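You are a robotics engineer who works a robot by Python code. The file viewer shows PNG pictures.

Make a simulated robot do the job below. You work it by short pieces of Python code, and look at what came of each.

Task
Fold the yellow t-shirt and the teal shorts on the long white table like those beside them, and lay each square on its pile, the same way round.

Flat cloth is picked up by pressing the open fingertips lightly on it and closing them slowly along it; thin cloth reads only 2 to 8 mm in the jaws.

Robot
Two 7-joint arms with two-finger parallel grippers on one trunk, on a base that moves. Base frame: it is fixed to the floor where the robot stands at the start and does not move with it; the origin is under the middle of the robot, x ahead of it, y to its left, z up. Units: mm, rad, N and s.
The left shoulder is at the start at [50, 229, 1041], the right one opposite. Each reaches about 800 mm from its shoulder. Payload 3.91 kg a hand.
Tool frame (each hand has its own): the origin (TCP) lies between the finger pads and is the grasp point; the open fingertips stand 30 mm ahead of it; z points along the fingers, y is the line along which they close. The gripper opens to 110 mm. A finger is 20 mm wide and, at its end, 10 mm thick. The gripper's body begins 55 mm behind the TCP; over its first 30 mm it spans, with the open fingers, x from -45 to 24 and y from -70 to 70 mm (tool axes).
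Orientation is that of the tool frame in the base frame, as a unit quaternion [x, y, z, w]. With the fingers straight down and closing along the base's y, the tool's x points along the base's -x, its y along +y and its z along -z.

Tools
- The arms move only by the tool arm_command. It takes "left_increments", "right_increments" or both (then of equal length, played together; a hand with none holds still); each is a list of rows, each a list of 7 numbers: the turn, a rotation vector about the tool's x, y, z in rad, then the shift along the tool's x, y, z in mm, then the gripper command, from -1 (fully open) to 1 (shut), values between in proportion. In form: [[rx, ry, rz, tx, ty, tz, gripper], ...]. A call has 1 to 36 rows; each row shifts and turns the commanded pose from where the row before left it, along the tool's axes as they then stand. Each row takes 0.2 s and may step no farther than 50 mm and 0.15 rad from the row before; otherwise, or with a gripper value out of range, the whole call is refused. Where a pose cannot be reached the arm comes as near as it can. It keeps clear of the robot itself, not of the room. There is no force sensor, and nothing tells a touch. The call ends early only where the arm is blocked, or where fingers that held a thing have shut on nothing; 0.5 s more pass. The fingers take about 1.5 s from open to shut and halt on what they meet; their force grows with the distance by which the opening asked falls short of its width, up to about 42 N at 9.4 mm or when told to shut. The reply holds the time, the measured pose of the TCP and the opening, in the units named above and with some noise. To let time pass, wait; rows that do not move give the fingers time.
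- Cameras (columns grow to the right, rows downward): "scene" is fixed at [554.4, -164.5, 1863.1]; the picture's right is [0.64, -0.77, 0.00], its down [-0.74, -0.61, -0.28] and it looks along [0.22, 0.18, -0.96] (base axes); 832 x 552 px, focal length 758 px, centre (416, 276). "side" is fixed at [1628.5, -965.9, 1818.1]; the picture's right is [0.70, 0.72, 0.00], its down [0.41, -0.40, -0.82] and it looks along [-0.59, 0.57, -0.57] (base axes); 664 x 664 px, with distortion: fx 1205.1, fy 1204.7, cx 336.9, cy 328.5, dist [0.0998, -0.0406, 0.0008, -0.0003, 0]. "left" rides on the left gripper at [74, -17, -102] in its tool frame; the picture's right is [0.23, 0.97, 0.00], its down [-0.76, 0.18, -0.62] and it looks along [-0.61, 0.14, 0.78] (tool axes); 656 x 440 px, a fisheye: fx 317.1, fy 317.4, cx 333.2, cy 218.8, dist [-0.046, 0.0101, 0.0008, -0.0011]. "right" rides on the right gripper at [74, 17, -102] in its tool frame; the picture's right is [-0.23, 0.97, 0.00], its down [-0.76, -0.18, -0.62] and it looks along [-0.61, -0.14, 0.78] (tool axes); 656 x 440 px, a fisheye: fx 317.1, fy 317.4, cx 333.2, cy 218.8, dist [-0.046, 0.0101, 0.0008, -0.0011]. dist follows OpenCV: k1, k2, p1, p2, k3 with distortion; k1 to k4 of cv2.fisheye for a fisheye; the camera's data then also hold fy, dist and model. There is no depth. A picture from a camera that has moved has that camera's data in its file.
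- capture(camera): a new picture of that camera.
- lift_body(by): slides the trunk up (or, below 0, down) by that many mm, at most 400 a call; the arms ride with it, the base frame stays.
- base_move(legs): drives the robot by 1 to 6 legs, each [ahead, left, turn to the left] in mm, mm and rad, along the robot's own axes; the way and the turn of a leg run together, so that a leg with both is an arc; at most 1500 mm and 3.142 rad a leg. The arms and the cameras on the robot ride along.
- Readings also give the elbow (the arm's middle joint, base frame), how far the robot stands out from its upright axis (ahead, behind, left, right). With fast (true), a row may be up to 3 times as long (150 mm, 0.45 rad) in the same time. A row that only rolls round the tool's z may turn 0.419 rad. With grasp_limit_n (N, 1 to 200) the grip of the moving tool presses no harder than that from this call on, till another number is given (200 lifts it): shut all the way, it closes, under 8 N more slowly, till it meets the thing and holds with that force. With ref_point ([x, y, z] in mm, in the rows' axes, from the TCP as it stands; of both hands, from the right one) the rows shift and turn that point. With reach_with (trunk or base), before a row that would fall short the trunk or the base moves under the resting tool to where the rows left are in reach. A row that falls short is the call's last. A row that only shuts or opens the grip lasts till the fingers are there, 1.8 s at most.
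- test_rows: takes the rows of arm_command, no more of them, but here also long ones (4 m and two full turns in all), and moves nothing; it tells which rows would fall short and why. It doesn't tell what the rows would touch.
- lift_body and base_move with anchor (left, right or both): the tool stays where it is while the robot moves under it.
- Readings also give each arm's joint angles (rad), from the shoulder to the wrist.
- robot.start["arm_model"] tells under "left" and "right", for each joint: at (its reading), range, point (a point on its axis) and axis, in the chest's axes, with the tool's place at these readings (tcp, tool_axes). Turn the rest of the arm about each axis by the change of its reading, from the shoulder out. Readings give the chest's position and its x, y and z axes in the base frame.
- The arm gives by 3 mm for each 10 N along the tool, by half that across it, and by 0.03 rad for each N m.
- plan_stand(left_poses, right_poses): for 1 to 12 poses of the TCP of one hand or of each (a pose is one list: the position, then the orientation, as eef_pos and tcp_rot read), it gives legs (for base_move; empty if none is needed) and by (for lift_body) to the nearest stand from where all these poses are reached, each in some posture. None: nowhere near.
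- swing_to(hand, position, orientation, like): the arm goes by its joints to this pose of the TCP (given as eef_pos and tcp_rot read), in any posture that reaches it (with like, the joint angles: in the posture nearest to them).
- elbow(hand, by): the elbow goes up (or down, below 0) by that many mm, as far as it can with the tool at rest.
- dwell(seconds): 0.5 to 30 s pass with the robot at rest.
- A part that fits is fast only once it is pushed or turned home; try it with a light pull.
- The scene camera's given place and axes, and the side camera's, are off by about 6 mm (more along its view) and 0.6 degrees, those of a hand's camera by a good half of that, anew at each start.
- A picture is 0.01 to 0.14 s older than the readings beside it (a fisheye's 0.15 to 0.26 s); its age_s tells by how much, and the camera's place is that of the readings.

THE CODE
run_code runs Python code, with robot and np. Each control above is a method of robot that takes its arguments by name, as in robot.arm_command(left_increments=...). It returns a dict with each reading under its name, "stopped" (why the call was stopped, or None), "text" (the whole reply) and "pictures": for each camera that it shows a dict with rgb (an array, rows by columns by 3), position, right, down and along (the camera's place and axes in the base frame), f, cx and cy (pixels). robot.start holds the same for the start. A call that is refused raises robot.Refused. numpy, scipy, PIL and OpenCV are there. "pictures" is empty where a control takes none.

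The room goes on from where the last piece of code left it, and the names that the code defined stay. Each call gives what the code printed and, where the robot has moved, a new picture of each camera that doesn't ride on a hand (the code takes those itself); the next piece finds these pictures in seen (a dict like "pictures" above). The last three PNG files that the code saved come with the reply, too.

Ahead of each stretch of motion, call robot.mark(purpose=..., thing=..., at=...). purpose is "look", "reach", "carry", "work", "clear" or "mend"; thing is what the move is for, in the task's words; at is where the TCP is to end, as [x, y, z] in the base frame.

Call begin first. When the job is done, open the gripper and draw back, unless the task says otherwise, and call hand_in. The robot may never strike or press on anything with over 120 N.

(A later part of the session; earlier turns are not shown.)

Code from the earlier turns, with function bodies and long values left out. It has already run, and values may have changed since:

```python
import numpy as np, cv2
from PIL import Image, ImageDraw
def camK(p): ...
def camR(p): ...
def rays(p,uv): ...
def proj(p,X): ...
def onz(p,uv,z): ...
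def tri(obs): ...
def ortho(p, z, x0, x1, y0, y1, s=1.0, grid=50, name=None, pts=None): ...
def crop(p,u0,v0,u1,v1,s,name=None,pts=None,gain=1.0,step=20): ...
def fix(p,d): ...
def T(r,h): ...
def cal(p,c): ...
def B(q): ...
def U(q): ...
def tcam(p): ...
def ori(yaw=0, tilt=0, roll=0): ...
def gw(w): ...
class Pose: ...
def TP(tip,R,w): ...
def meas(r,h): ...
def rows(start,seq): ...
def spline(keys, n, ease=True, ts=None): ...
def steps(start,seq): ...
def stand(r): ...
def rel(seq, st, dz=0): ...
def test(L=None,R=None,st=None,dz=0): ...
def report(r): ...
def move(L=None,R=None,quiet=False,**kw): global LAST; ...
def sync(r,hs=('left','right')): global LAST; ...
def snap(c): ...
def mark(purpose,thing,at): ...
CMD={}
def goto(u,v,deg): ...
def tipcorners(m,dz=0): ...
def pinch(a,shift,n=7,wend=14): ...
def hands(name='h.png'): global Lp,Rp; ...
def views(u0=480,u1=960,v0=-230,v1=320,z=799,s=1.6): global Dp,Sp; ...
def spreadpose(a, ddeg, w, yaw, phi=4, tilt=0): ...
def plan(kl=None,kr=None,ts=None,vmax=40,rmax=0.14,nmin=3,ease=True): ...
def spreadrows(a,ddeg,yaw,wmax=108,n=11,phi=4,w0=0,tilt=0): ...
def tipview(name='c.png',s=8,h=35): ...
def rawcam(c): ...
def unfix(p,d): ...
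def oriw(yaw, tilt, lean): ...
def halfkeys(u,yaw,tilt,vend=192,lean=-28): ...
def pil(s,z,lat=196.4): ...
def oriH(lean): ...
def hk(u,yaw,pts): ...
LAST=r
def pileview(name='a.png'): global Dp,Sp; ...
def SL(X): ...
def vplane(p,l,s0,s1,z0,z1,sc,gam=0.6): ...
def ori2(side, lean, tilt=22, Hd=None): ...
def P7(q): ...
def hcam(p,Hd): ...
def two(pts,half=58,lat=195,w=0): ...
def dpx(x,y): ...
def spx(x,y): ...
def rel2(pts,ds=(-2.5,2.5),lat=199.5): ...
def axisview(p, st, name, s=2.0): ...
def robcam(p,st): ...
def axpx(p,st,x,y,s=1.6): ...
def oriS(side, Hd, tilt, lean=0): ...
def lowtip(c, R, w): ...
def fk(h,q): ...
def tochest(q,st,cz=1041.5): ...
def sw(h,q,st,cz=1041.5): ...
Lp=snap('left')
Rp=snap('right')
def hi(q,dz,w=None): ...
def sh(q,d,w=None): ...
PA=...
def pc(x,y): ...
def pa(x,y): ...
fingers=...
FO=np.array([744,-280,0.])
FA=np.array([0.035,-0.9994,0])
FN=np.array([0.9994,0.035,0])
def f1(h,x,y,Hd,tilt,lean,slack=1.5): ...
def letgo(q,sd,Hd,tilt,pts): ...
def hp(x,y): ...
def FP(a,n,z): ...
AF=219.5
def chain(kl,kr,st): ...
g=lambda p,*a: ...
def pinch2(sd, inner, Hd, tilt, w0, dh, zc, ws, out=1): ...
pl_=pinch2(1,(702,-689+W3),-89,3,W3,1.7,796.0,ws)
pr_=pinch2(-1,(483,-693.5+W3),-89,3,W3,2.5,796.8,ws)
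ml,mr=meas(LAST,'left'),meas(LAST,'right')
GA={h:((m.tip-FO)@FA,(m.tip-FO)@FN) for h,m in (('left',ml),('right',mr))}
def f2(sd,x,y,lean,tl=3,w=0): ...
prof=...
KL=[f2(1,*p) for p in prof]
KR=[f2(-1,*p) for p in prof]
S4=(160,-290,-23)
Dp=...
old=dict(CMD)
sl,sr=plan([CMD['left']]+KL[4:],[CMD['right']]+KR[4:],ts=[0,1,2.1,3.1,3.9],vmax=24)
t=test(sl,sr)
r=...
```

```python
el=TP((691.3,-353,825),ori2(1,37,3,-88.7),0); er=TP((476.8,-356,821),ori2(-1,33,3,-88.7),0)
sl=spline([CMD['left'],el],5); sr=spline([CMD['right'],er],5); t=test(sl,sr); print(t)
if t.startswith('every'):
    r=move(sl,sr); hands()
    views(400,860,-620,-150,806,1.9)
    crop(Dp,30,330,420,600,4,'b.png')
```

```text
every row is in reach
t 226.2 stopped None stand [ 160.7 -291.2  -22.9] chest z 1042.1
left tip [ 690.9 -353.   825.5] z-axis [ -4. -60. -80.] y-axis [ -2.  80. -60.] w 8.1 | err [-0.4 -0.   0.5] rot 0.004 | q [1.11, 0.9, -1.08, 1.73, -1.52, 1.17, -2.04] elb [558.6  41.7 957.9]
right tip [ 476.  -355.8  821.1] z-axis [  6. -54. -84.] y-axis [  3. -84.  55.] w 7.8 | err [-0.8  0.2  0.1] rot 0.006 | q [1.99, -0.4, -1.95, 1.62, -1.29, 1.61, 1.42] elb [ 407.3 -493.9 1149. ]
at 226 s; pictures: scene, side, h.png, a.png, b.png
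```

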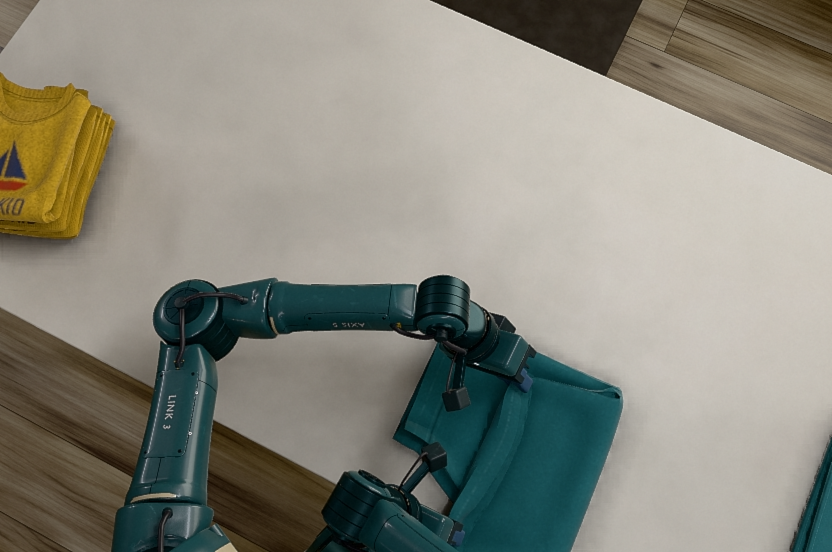

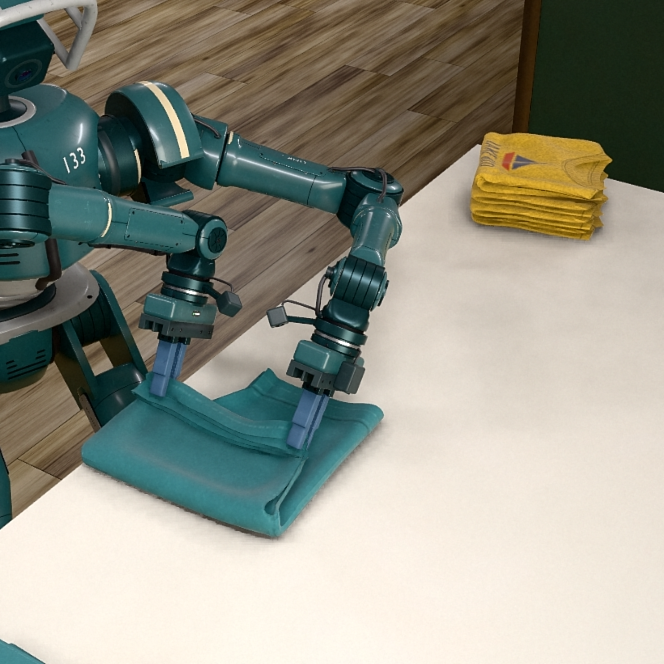

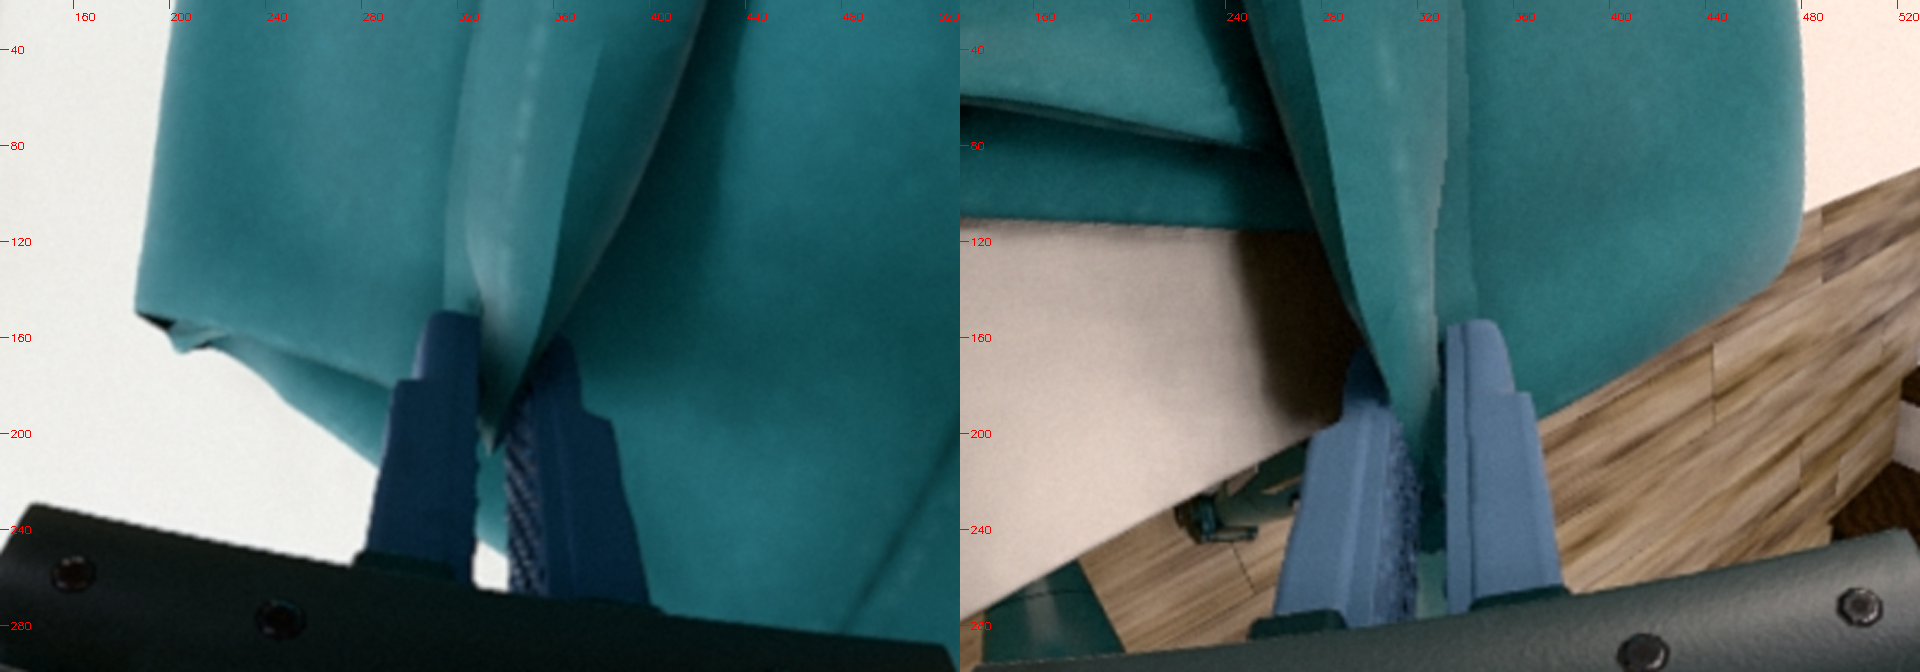

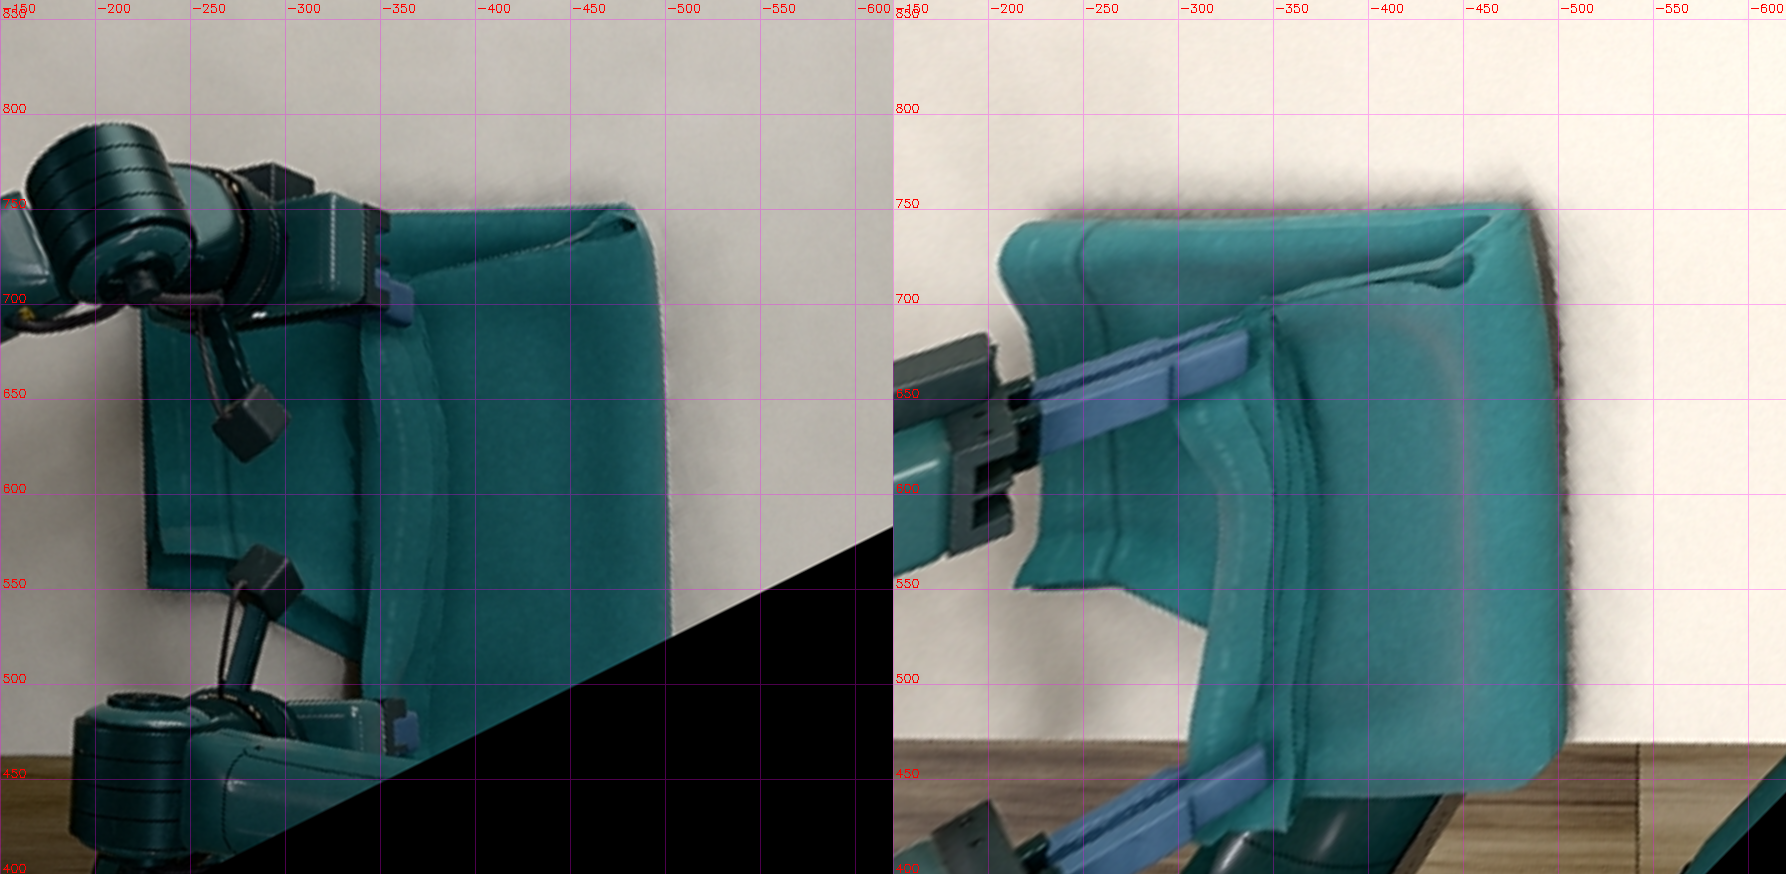

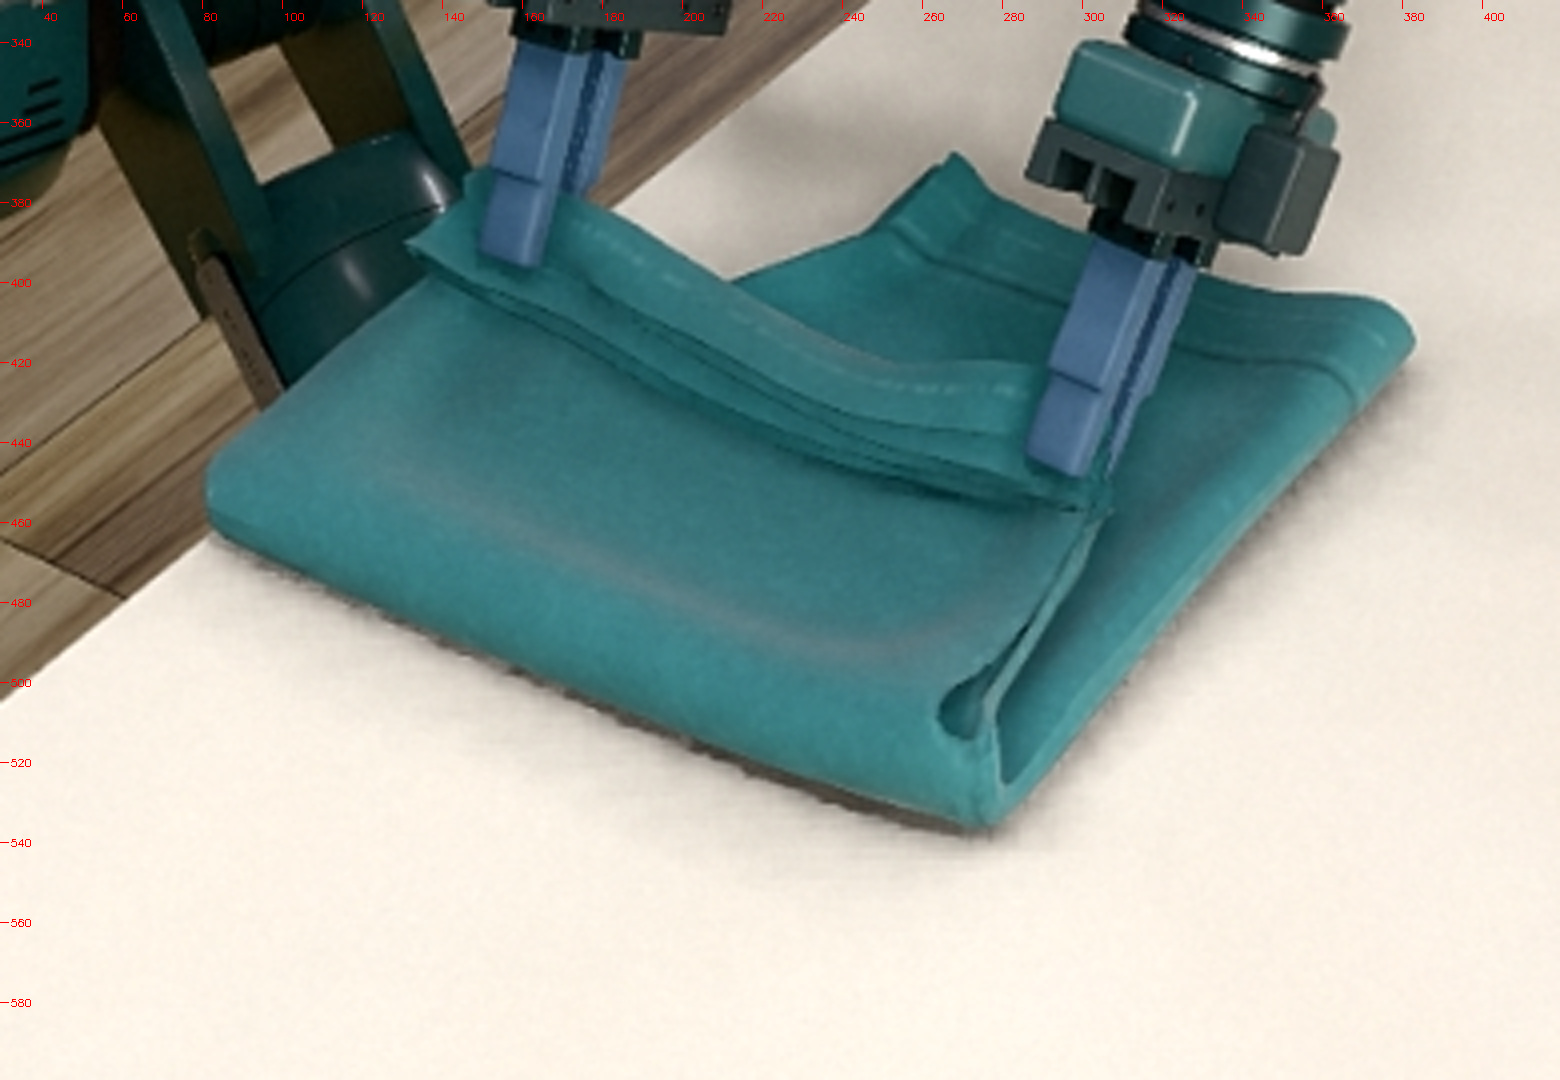

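```python
def lg(q,sd,pts): return [TP(q.tip+np.array([0,dv,dz]),ori2(sd,ln,3,-88.7),w) for dv,dz,ln,w in pts]
kl=[CMD['left']]+lg(el,1,[(0,4,35,20),(3,11,30,36),(12,32,22,38),(6,56,12,26),(-35,62,3,6)])
kr=[CMD['right']]+lg(er,-1,[(0,4,31,20),(3,11,27,36),(12,34,20,38),(6,60,11,26),(-35,66,3,6)])
ts=[0,2.5,5,7.5,10,13]
sl=spline(kl,13,ease=False,ts=ts); sr=spline(kr,13,ease=False,ts=ts); t=test(sl,sr); print(t,steps(CMD['left'],sl))
if t.startswith('every'):
    mark('clear','teal shorts',sr[-1].p)
    r=move(sl,sr); hands()
    views(400,860,-620,-150,806,1.9)
    crop(Dp,30,330,420,600,4,'b.png')
```

```text
every row is in reach (20.1, 0.07)
t 229.2 stopped None stand [ 160.7 -291.2  -22.9] chest z 1042.2
left tip [ 690.6 -387.3  888. ] z-axis [  -5.   -5. -100.] y-axis [ -2. 100.  -5.] w 5.2 | err [-0.7  0.7  1. ] rot 0.003 | q [1.52, 0.45, -1.28, 1.37, -1.61, 1.79, -1.81] elb [ 604.9 -101.9 1033. ]
right tip [ 476.  -389.8  887.1] z-axis [   5.   -5. -100.] y-axis [   3. -100.    5.] w 5.2 | err [-0.8  1.2  0.1] rot 0.004 | q [1.98, 0.16, -1.73, 1.93, -1.27, 1.39, 1.29] elb [ 368.4 -658.6 1163. ]
at 229 s; pictures: scene, side, h.png, a.png, b.png
```

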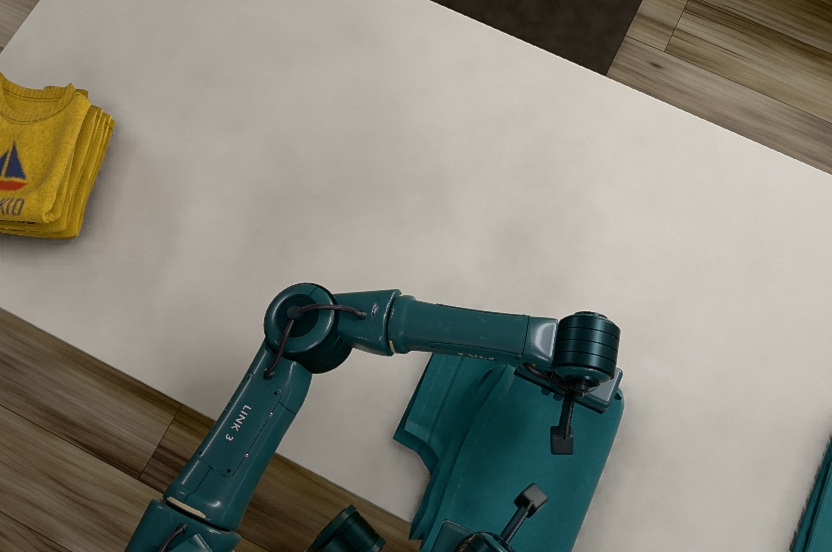

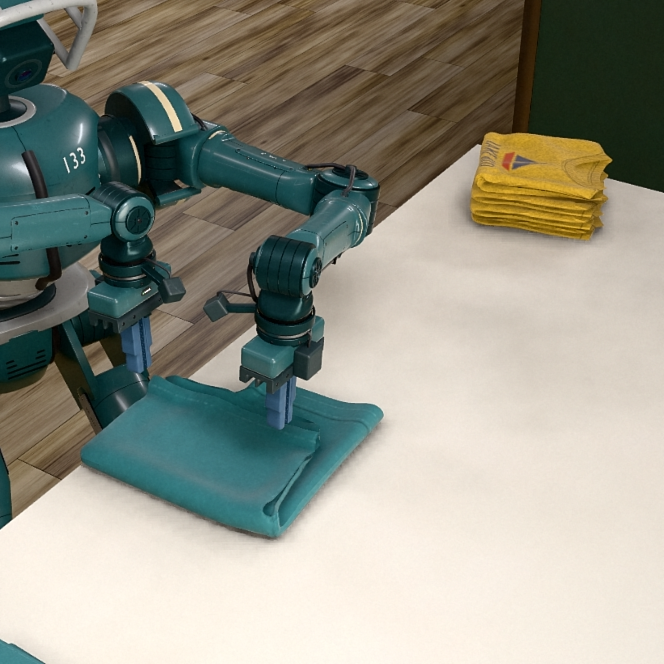

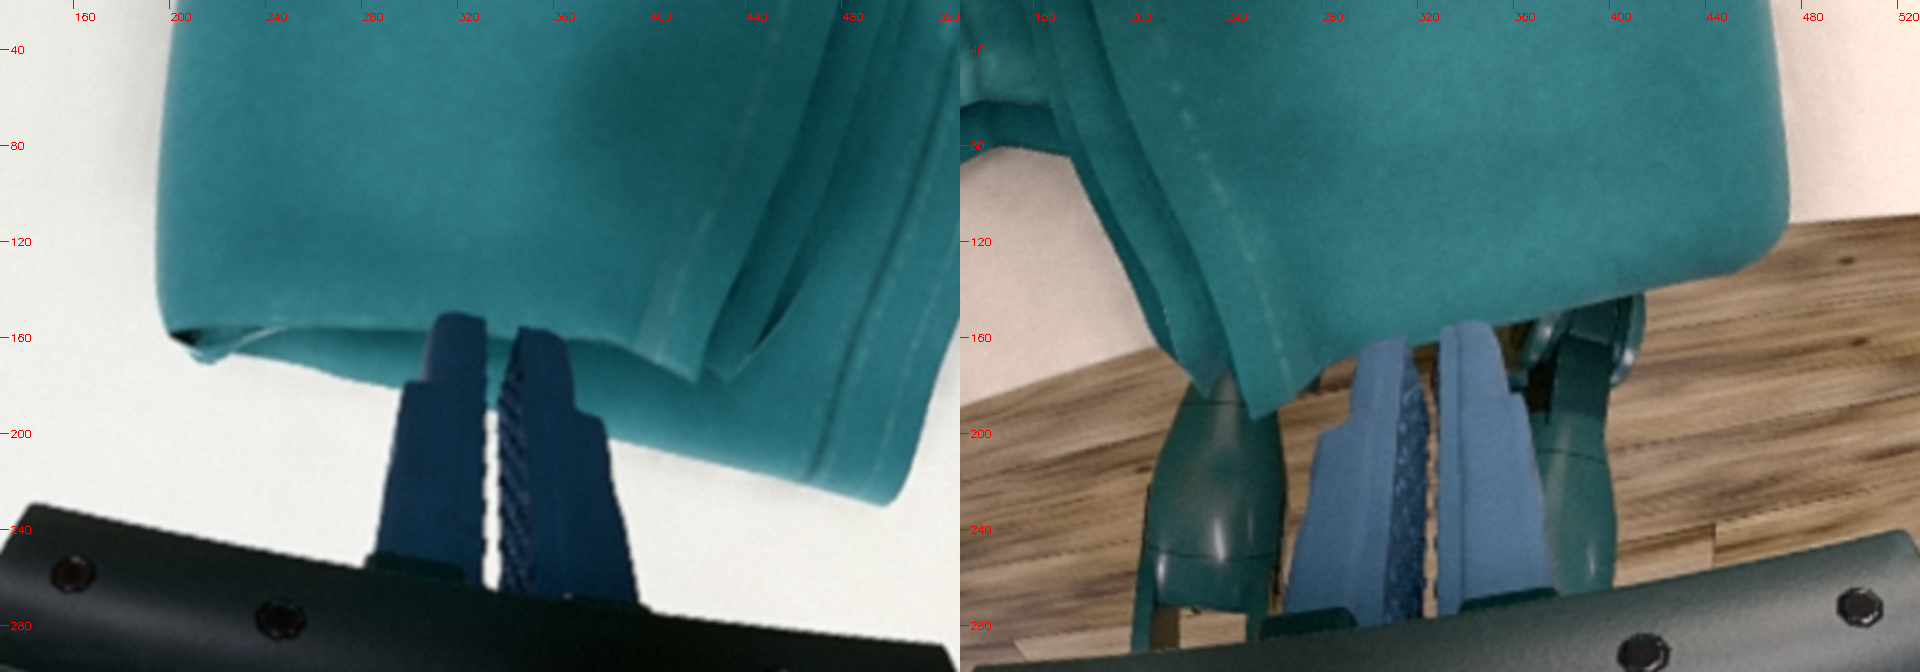

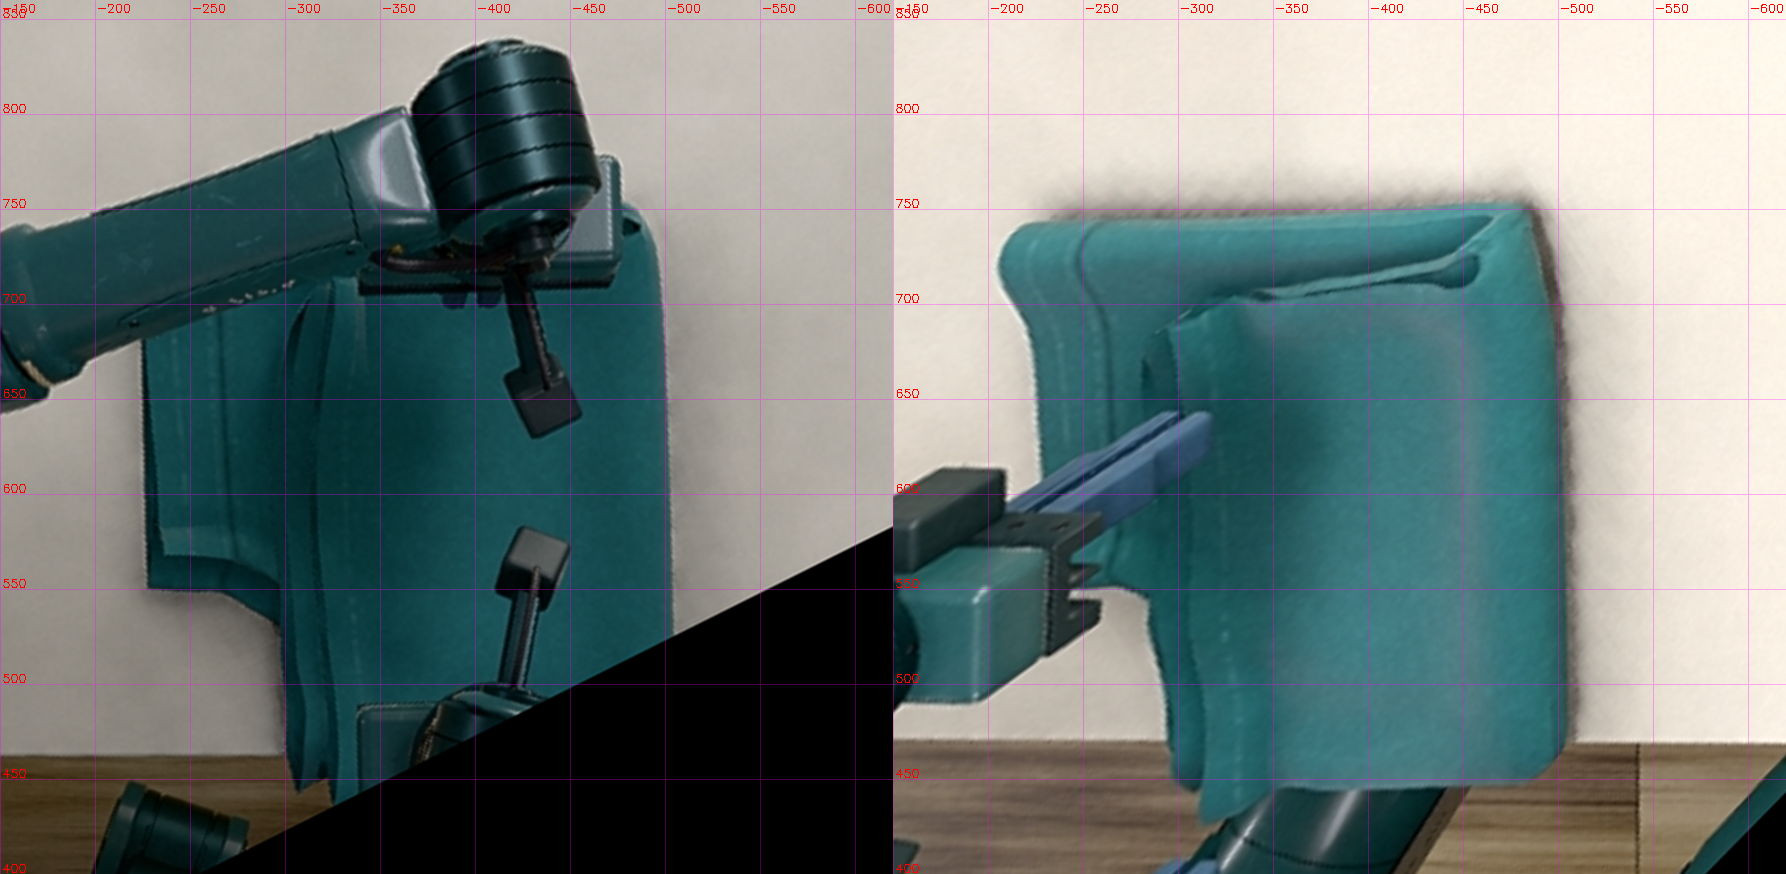

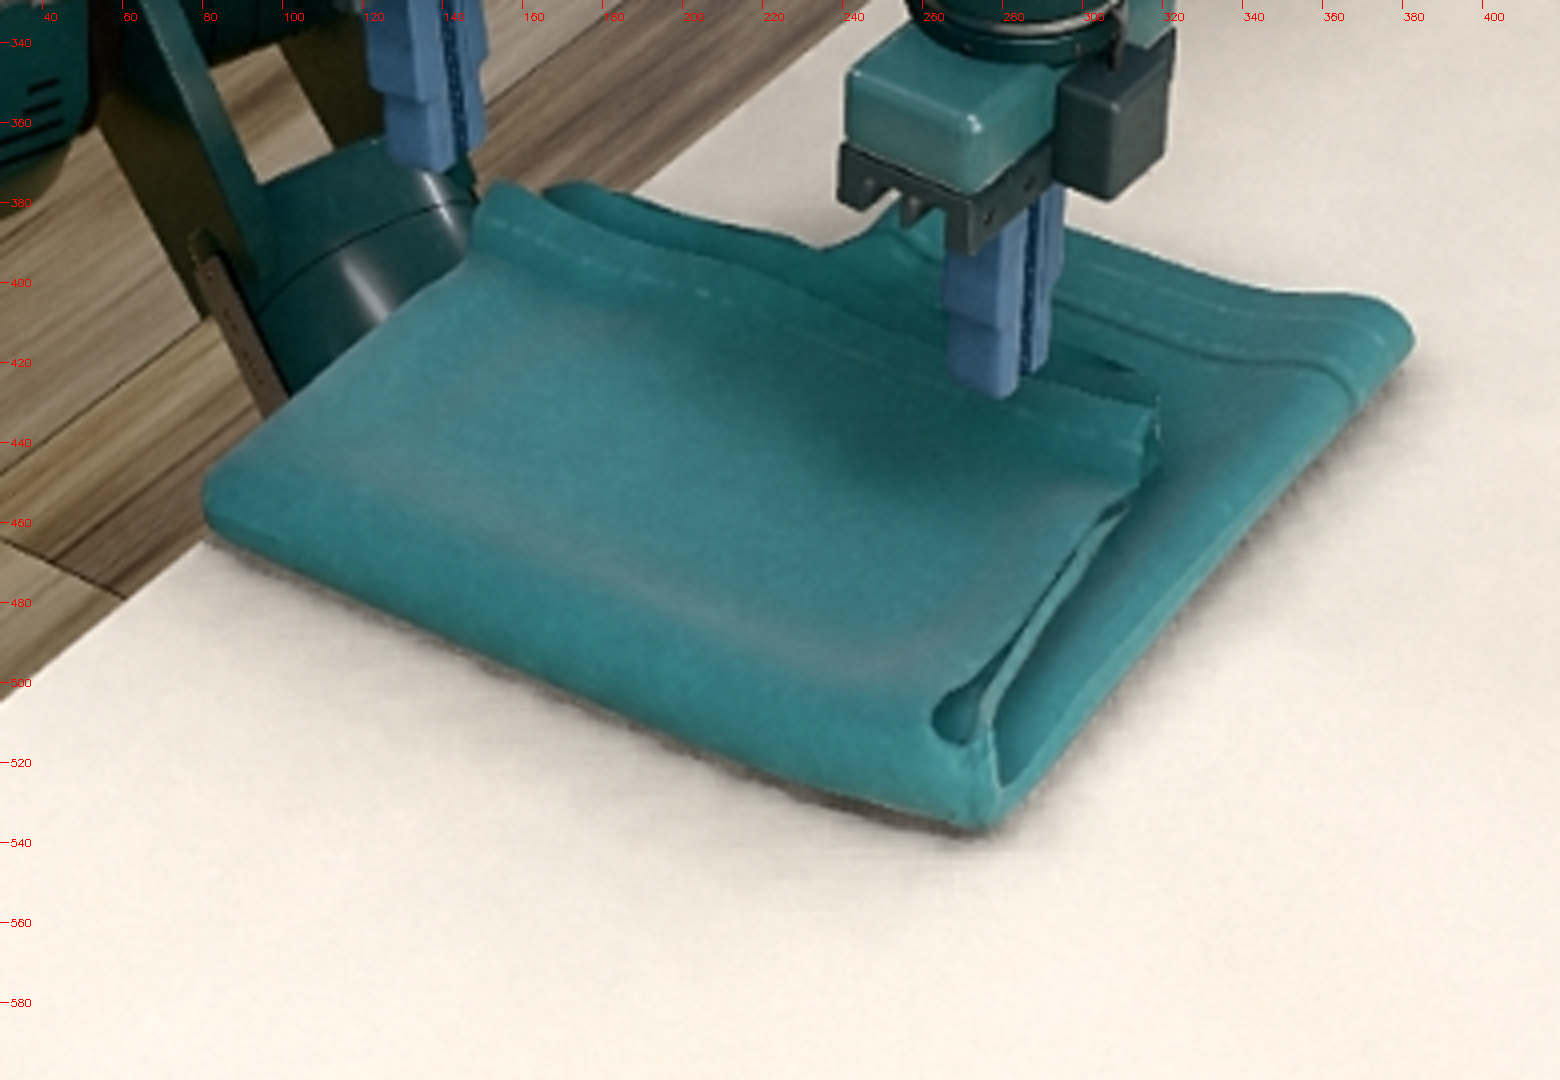

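```python
aL=(695,-384,805.0); aR=(484,-386,802.5)
l0=spreadpose(aL,91.3,0,1.3,3,-3); r0=spreadpose(aR,91.3,0,-178.7,3,-3)
sl,sr=plan([CMD['left'],hi(l0,30),hi(l0,6)],[CMD['right'],hi(r0,30),hi(r0,6)],ts=[0,2,3.4],vmax=28)
sl+=[hi(l0,2),l0]; sr+=[hi(r0,2),r0]
pl_=spreadrows(aL,91.3,1.3,wmax=92,n=9,phi=3,tilt=-3); pr_=spreadrows(aR,91.3,-178.7,wmax=92,n=9,phi=3,tilt=-3)
t=test(sl+pl_,sr+pr_); print(len(sl),t)
if t.startswith('every'):
    mark('work','teal shorts',r0.p)
    r=move(sl,sr,quiet=True)
    e=[meas(r,h).tip[2]-CMD[h].tip[2] for h in ('left','right')]; print(e)
    pl_=[hi(q,float(np.clip(e[0]-2,-2,3))) for q in pl_]; pr_=[hi(q,float(np.clip(e[1]-2,-2,3))) for q in pr_]
    r=move(pl_,pr_); hands()
    views(400,860,-620,-150,806,1.9)
    crop(Dp,30,330,420,600,4,'b.png')
```

```text
6 every row is in reach
[np.float64(1.6166582127120819), np.float64(1.2233719430782912)]
t 233.6 stopped None stand [ 160.7 -291.2  -22.9] chest z 1042.2
left tip [ 693.1 -332.7  808.6] z-axis [  -6.    5. -100.] y-axis [ -2. 100.   5.] w 92.6 | err [-0.7  0.4  1.3] rot 0.002 | q [1.4, 0.57, -1.36, 1.47, -1.68, 1.73, -1.83] elb [ 600.7  -62.9 1001.1]
right tip [ 482.4 -335.1  806.4] z-axis [   5.    5. -100.] y-axis [   3. -100.   -5.] w 91.8 | err [-0.4 -0.   2. ] rot 0.006 | q [1.8, 0.02, -1.82, 1.86, -1.45, 1.22, 1.38] elb [ 401.7 -626.3 1109. ]
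at 234 s; pictures: scene, side, h.png, a.png, b.png
```

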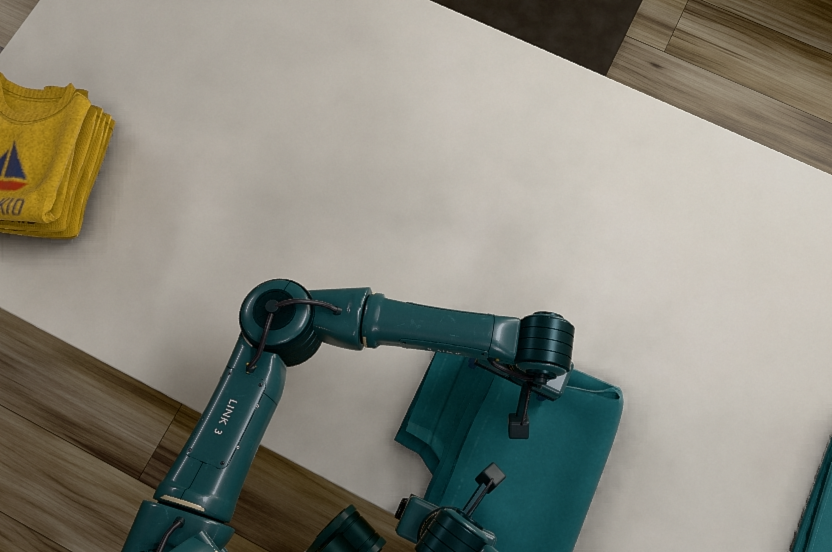

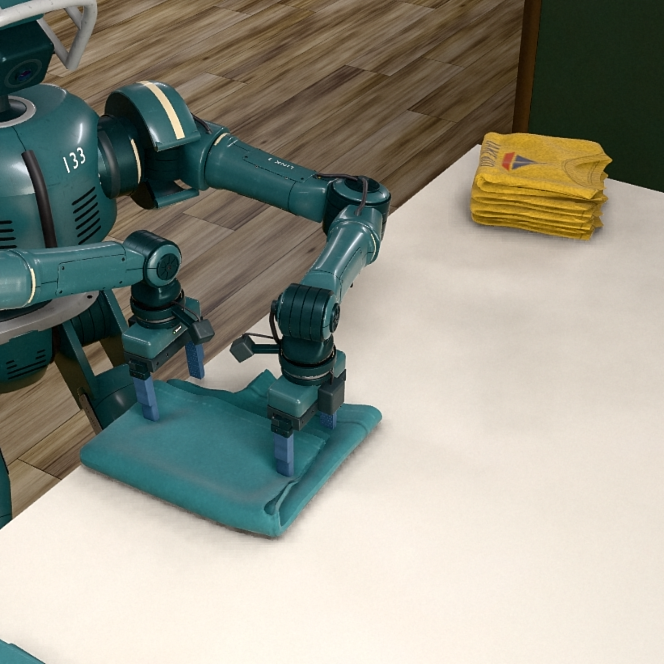

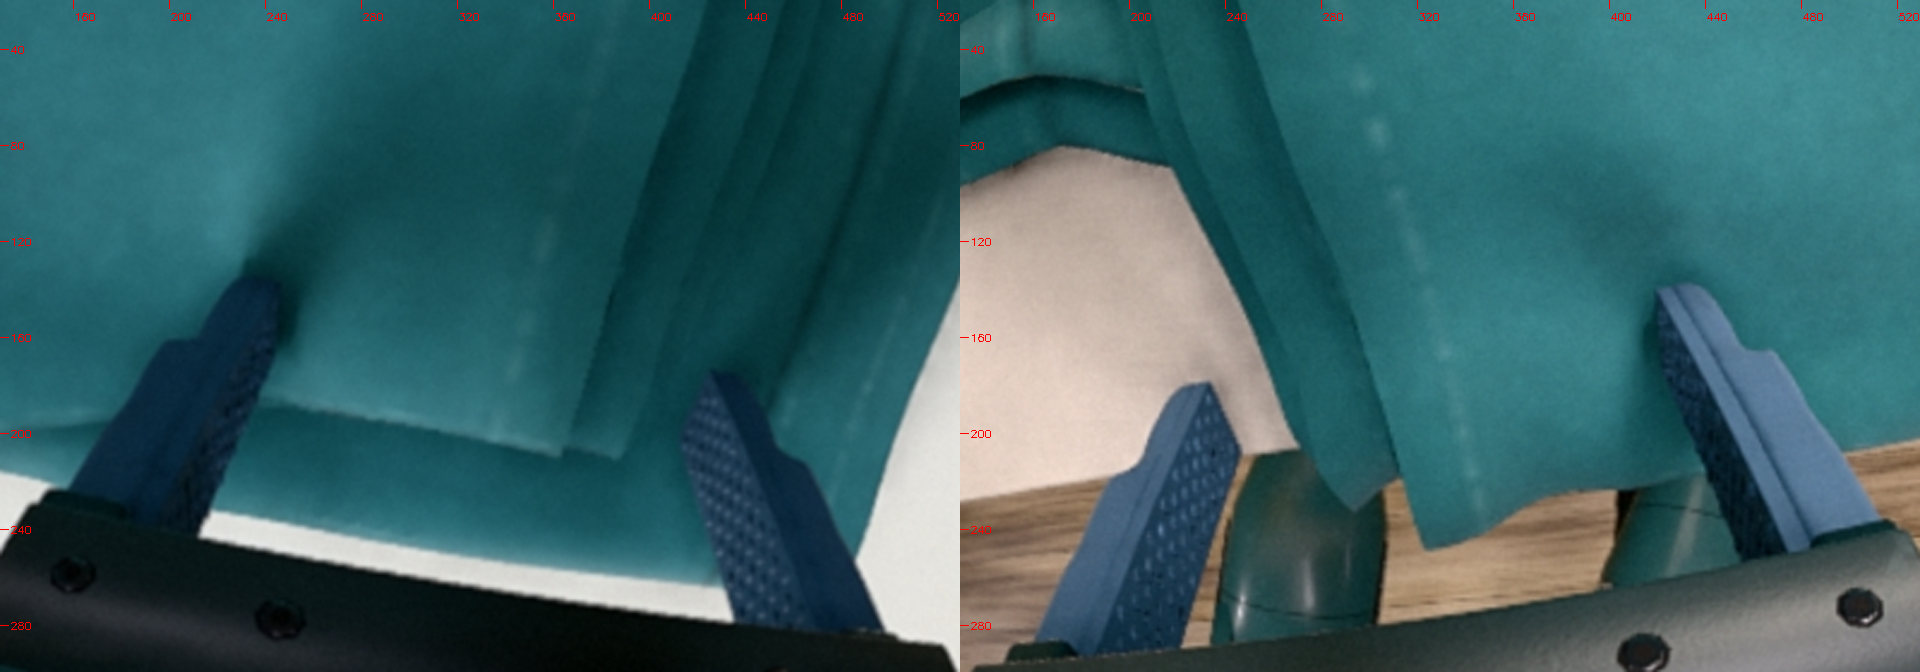

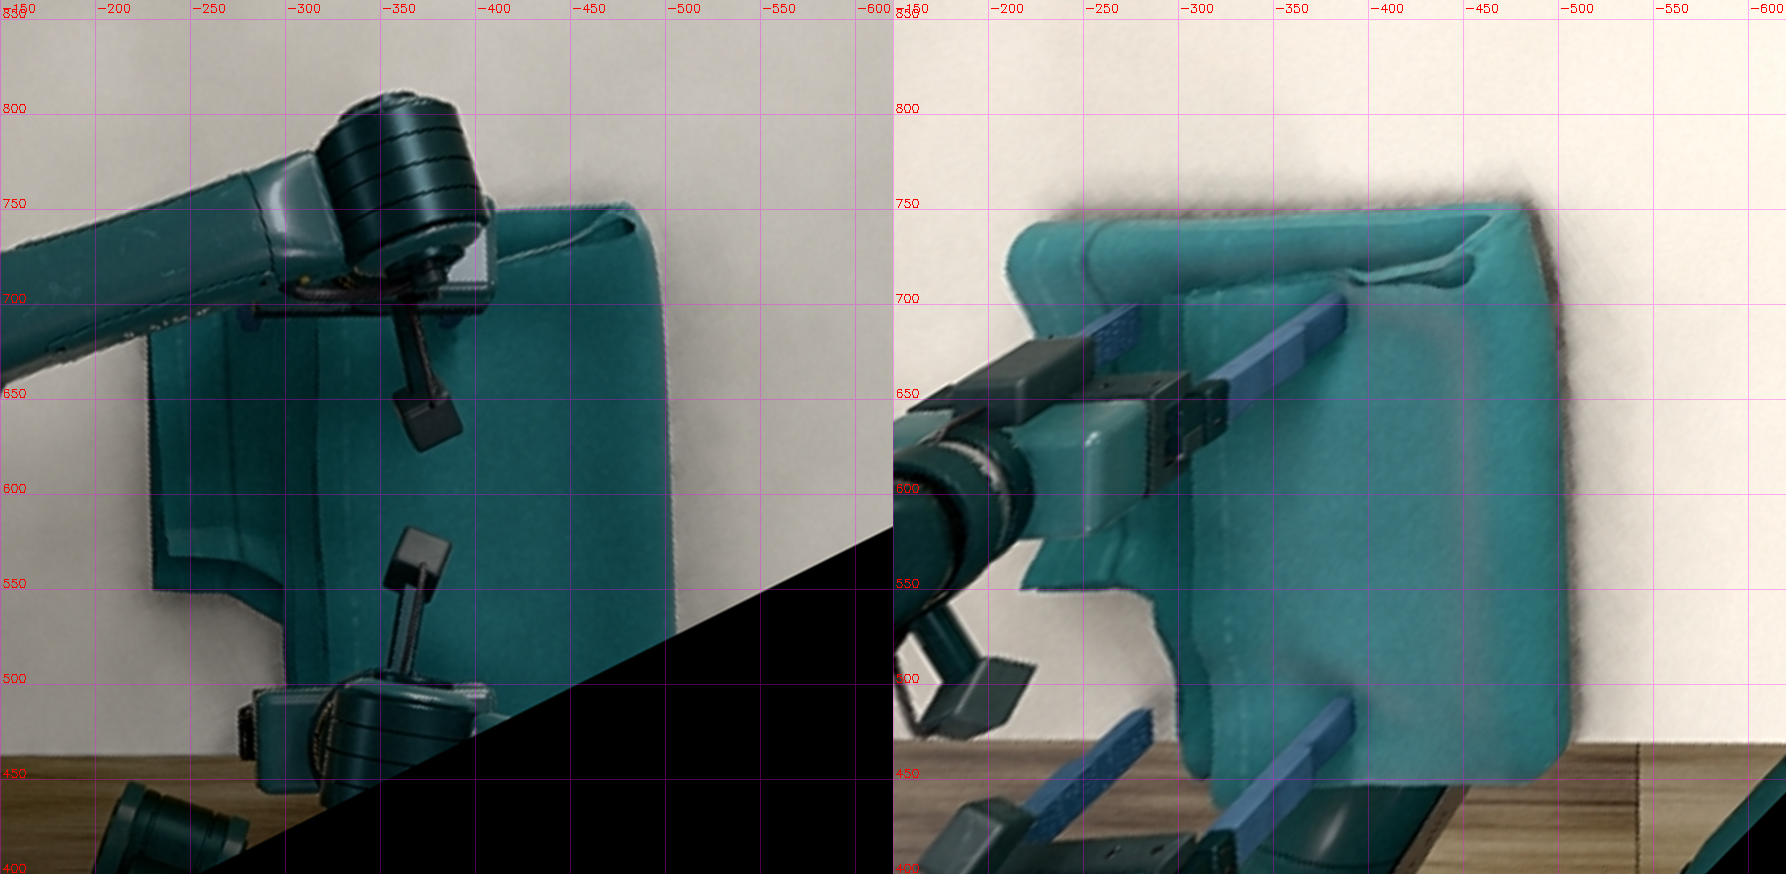

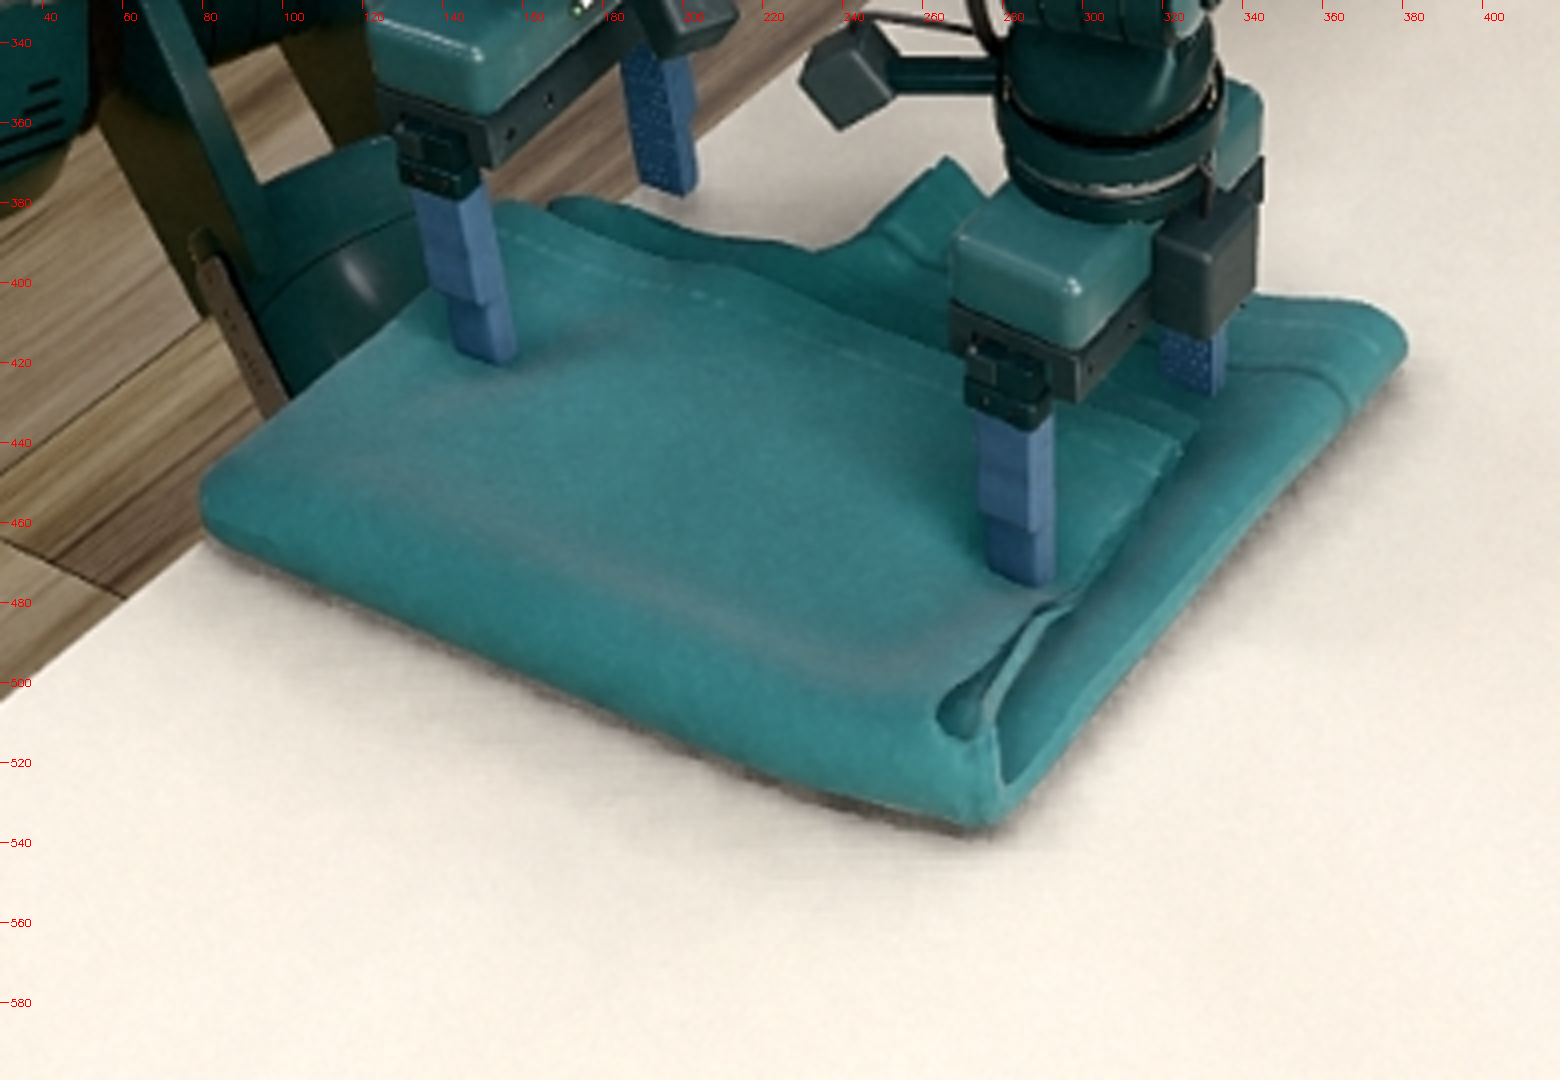

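```python
f25=lambda x,y:(x/2.5-.5,y/2.5-.5)
print('machine base corner',onz(PA,f25(1228,450),0)[0],'other',onz(PA,f25(1465,380),0)[0],'wall foot',onz(PA,f25(920,605),0)[0],onz(PA,f25(560,630),0)[0],'gumball foot',onz(PA,f25(1510,315),0)[0])
W4=44
ws=[44,39,34,29,24,19,14,0,0]
pl_=pinch2(1,(712,-497-7+W4),-88.4,3,W4,6,801.0,ws); pr_=pinch2(-1,(490,-505-7+W4),-88.4,3,W4,6,800.5,ws)
for q in (pl_[0],pl_[-1],pr_[0],pr_[-1]): print(q)
c_l,c_r=CMD['left'],CMD['right']
kl=[c_l,hi(c_l,36,84),hi(sh(pl_[0],(-4,45,0)),52,54),hi(pl_[0],36)]; kr=[c_r,hi(c_r,36,84),hi(sh(pr_[0],(-2,45,0)),52,54),hi(pr_[0],36)]
sl,sr=plan(kl,kr,ts=[0,1.4,3.6,5.2],vmax=36)
t=test(sl+pl_,sr+pr_); print(len(sl),t)
S5=(215,-915,0)
def lay(pts,vl=-809,vr=-1031,Hd=0.7,w=0):
    c=(vl+vr)/2; hf=(vl-vr)/2; l=np.array([-np.sin(np.radians(Hd)),np.cos(np.radians(Hd)),0])
    return [[TP(np.array([p[0],c,p[1]])+sd*hf*l,ori2(sd,p[2],p[3],Hd),w) for p in pts] for sd in (1,-1)]
a,b=lay([(935,1095,38,3),(925,1040,40,3),(890,995,40,4),(845,968,38,5),(740,915,34,7),(660,865,30,8),(620,846,28,8)])
print(chain(a,b,S5),[sw('left',q,S5) for q in a])
```

```text
machine base corner [  876.6 -2360.1     0. ] other [ 1648.4 -2462.7     0. ] wall foot [  -89.  -2561.4     0. ] [-1045.2 -2048.5     0. ] gumball foot [ 1788.6 -2257.8     0. ]
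tip [ 712.6 -482.   801. ] z-axis [ -6.  11. -99.] y-axis [-3. 99. 12.] w 44.0
tip [ 712.1 -464.   801. ] z-axis [ -6.  14. -99.] y-axis [-3. 99. 14.] w 0.0
tip [ 490.6 -490.   800.5] z-axis [  5.  12. -99.] y-axis [  3. -99. -12.] w 44.0
tip [ 490.1 -472.   800.5] z-axis [  5.  14. -99.] y-axis [  3. -99. -14.] w 0.0
13 every row is in reach
every row is in reach [590, 555, 509, 467, 369, 300, 268]
at 234 s; pictures: scene, side
```

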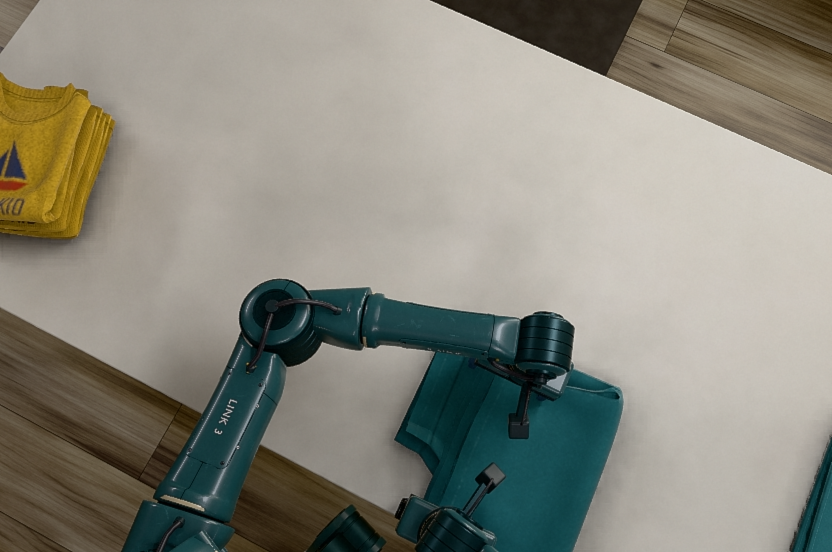

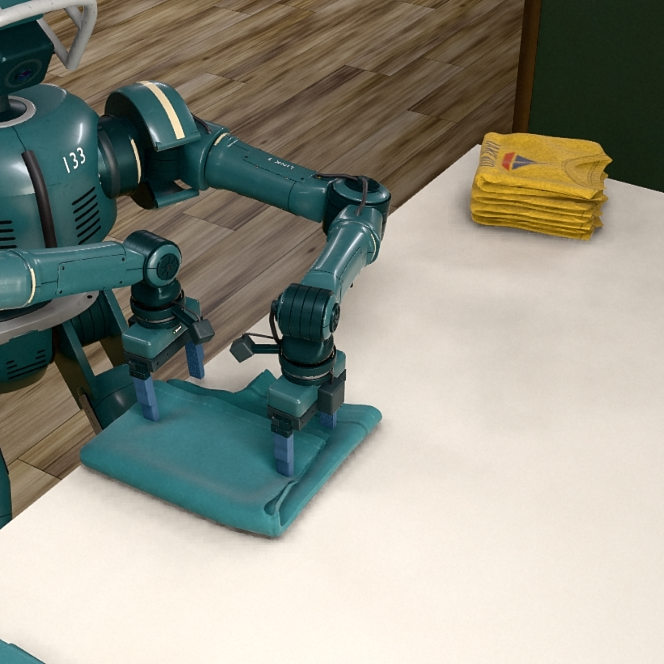

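```python
mark('reach','teal shorts',pr_[0].p)
r=move(sl,sr); hands()
Image.fromarray(np.hstack([ortho(Lp,810,640,780,-550,-410,6,10,pts=fingers(pl_[0])),ortho(Rp,810,420,560,-550,-410,6,10,pts=fingers(pr_[0]))])).save('a.png')
Sp=snap('scene'); Dp=snap('side'); crop(Dp,30,330,420,600,4,'b.png')
```

```text
t 237.1 stopped None stand [ 160.7 -291.2  -22.9] chest z 1042.0
left tip [ 712. -482.  837.] z-axis [ -6.  12. -99.] y-axis [-3. 99. 12.] w 44.2 | err [-0.7 -0.  -0. ] rot 0.003 | q [1.56, -0.06, -1.46, 0.62, -1.68, 1.76, -2.04] elb [ 563.8 -253.5 1039.9]
right tip [ 490.2 -489.7  836.2] z-axis [  5.  12. -99.] y-axis [  3. -99. -12.] w 42.9 | err [-0.4  0.3 -0.3] rot 0.005 | q [1.83, 0.55, -1.82, 2.0, -1.39, 1.25, 0.99] elb [ 308.  -757.1 1107.9]
at 237 s; pictures: scene, side, h.png, a.png, b.png
```

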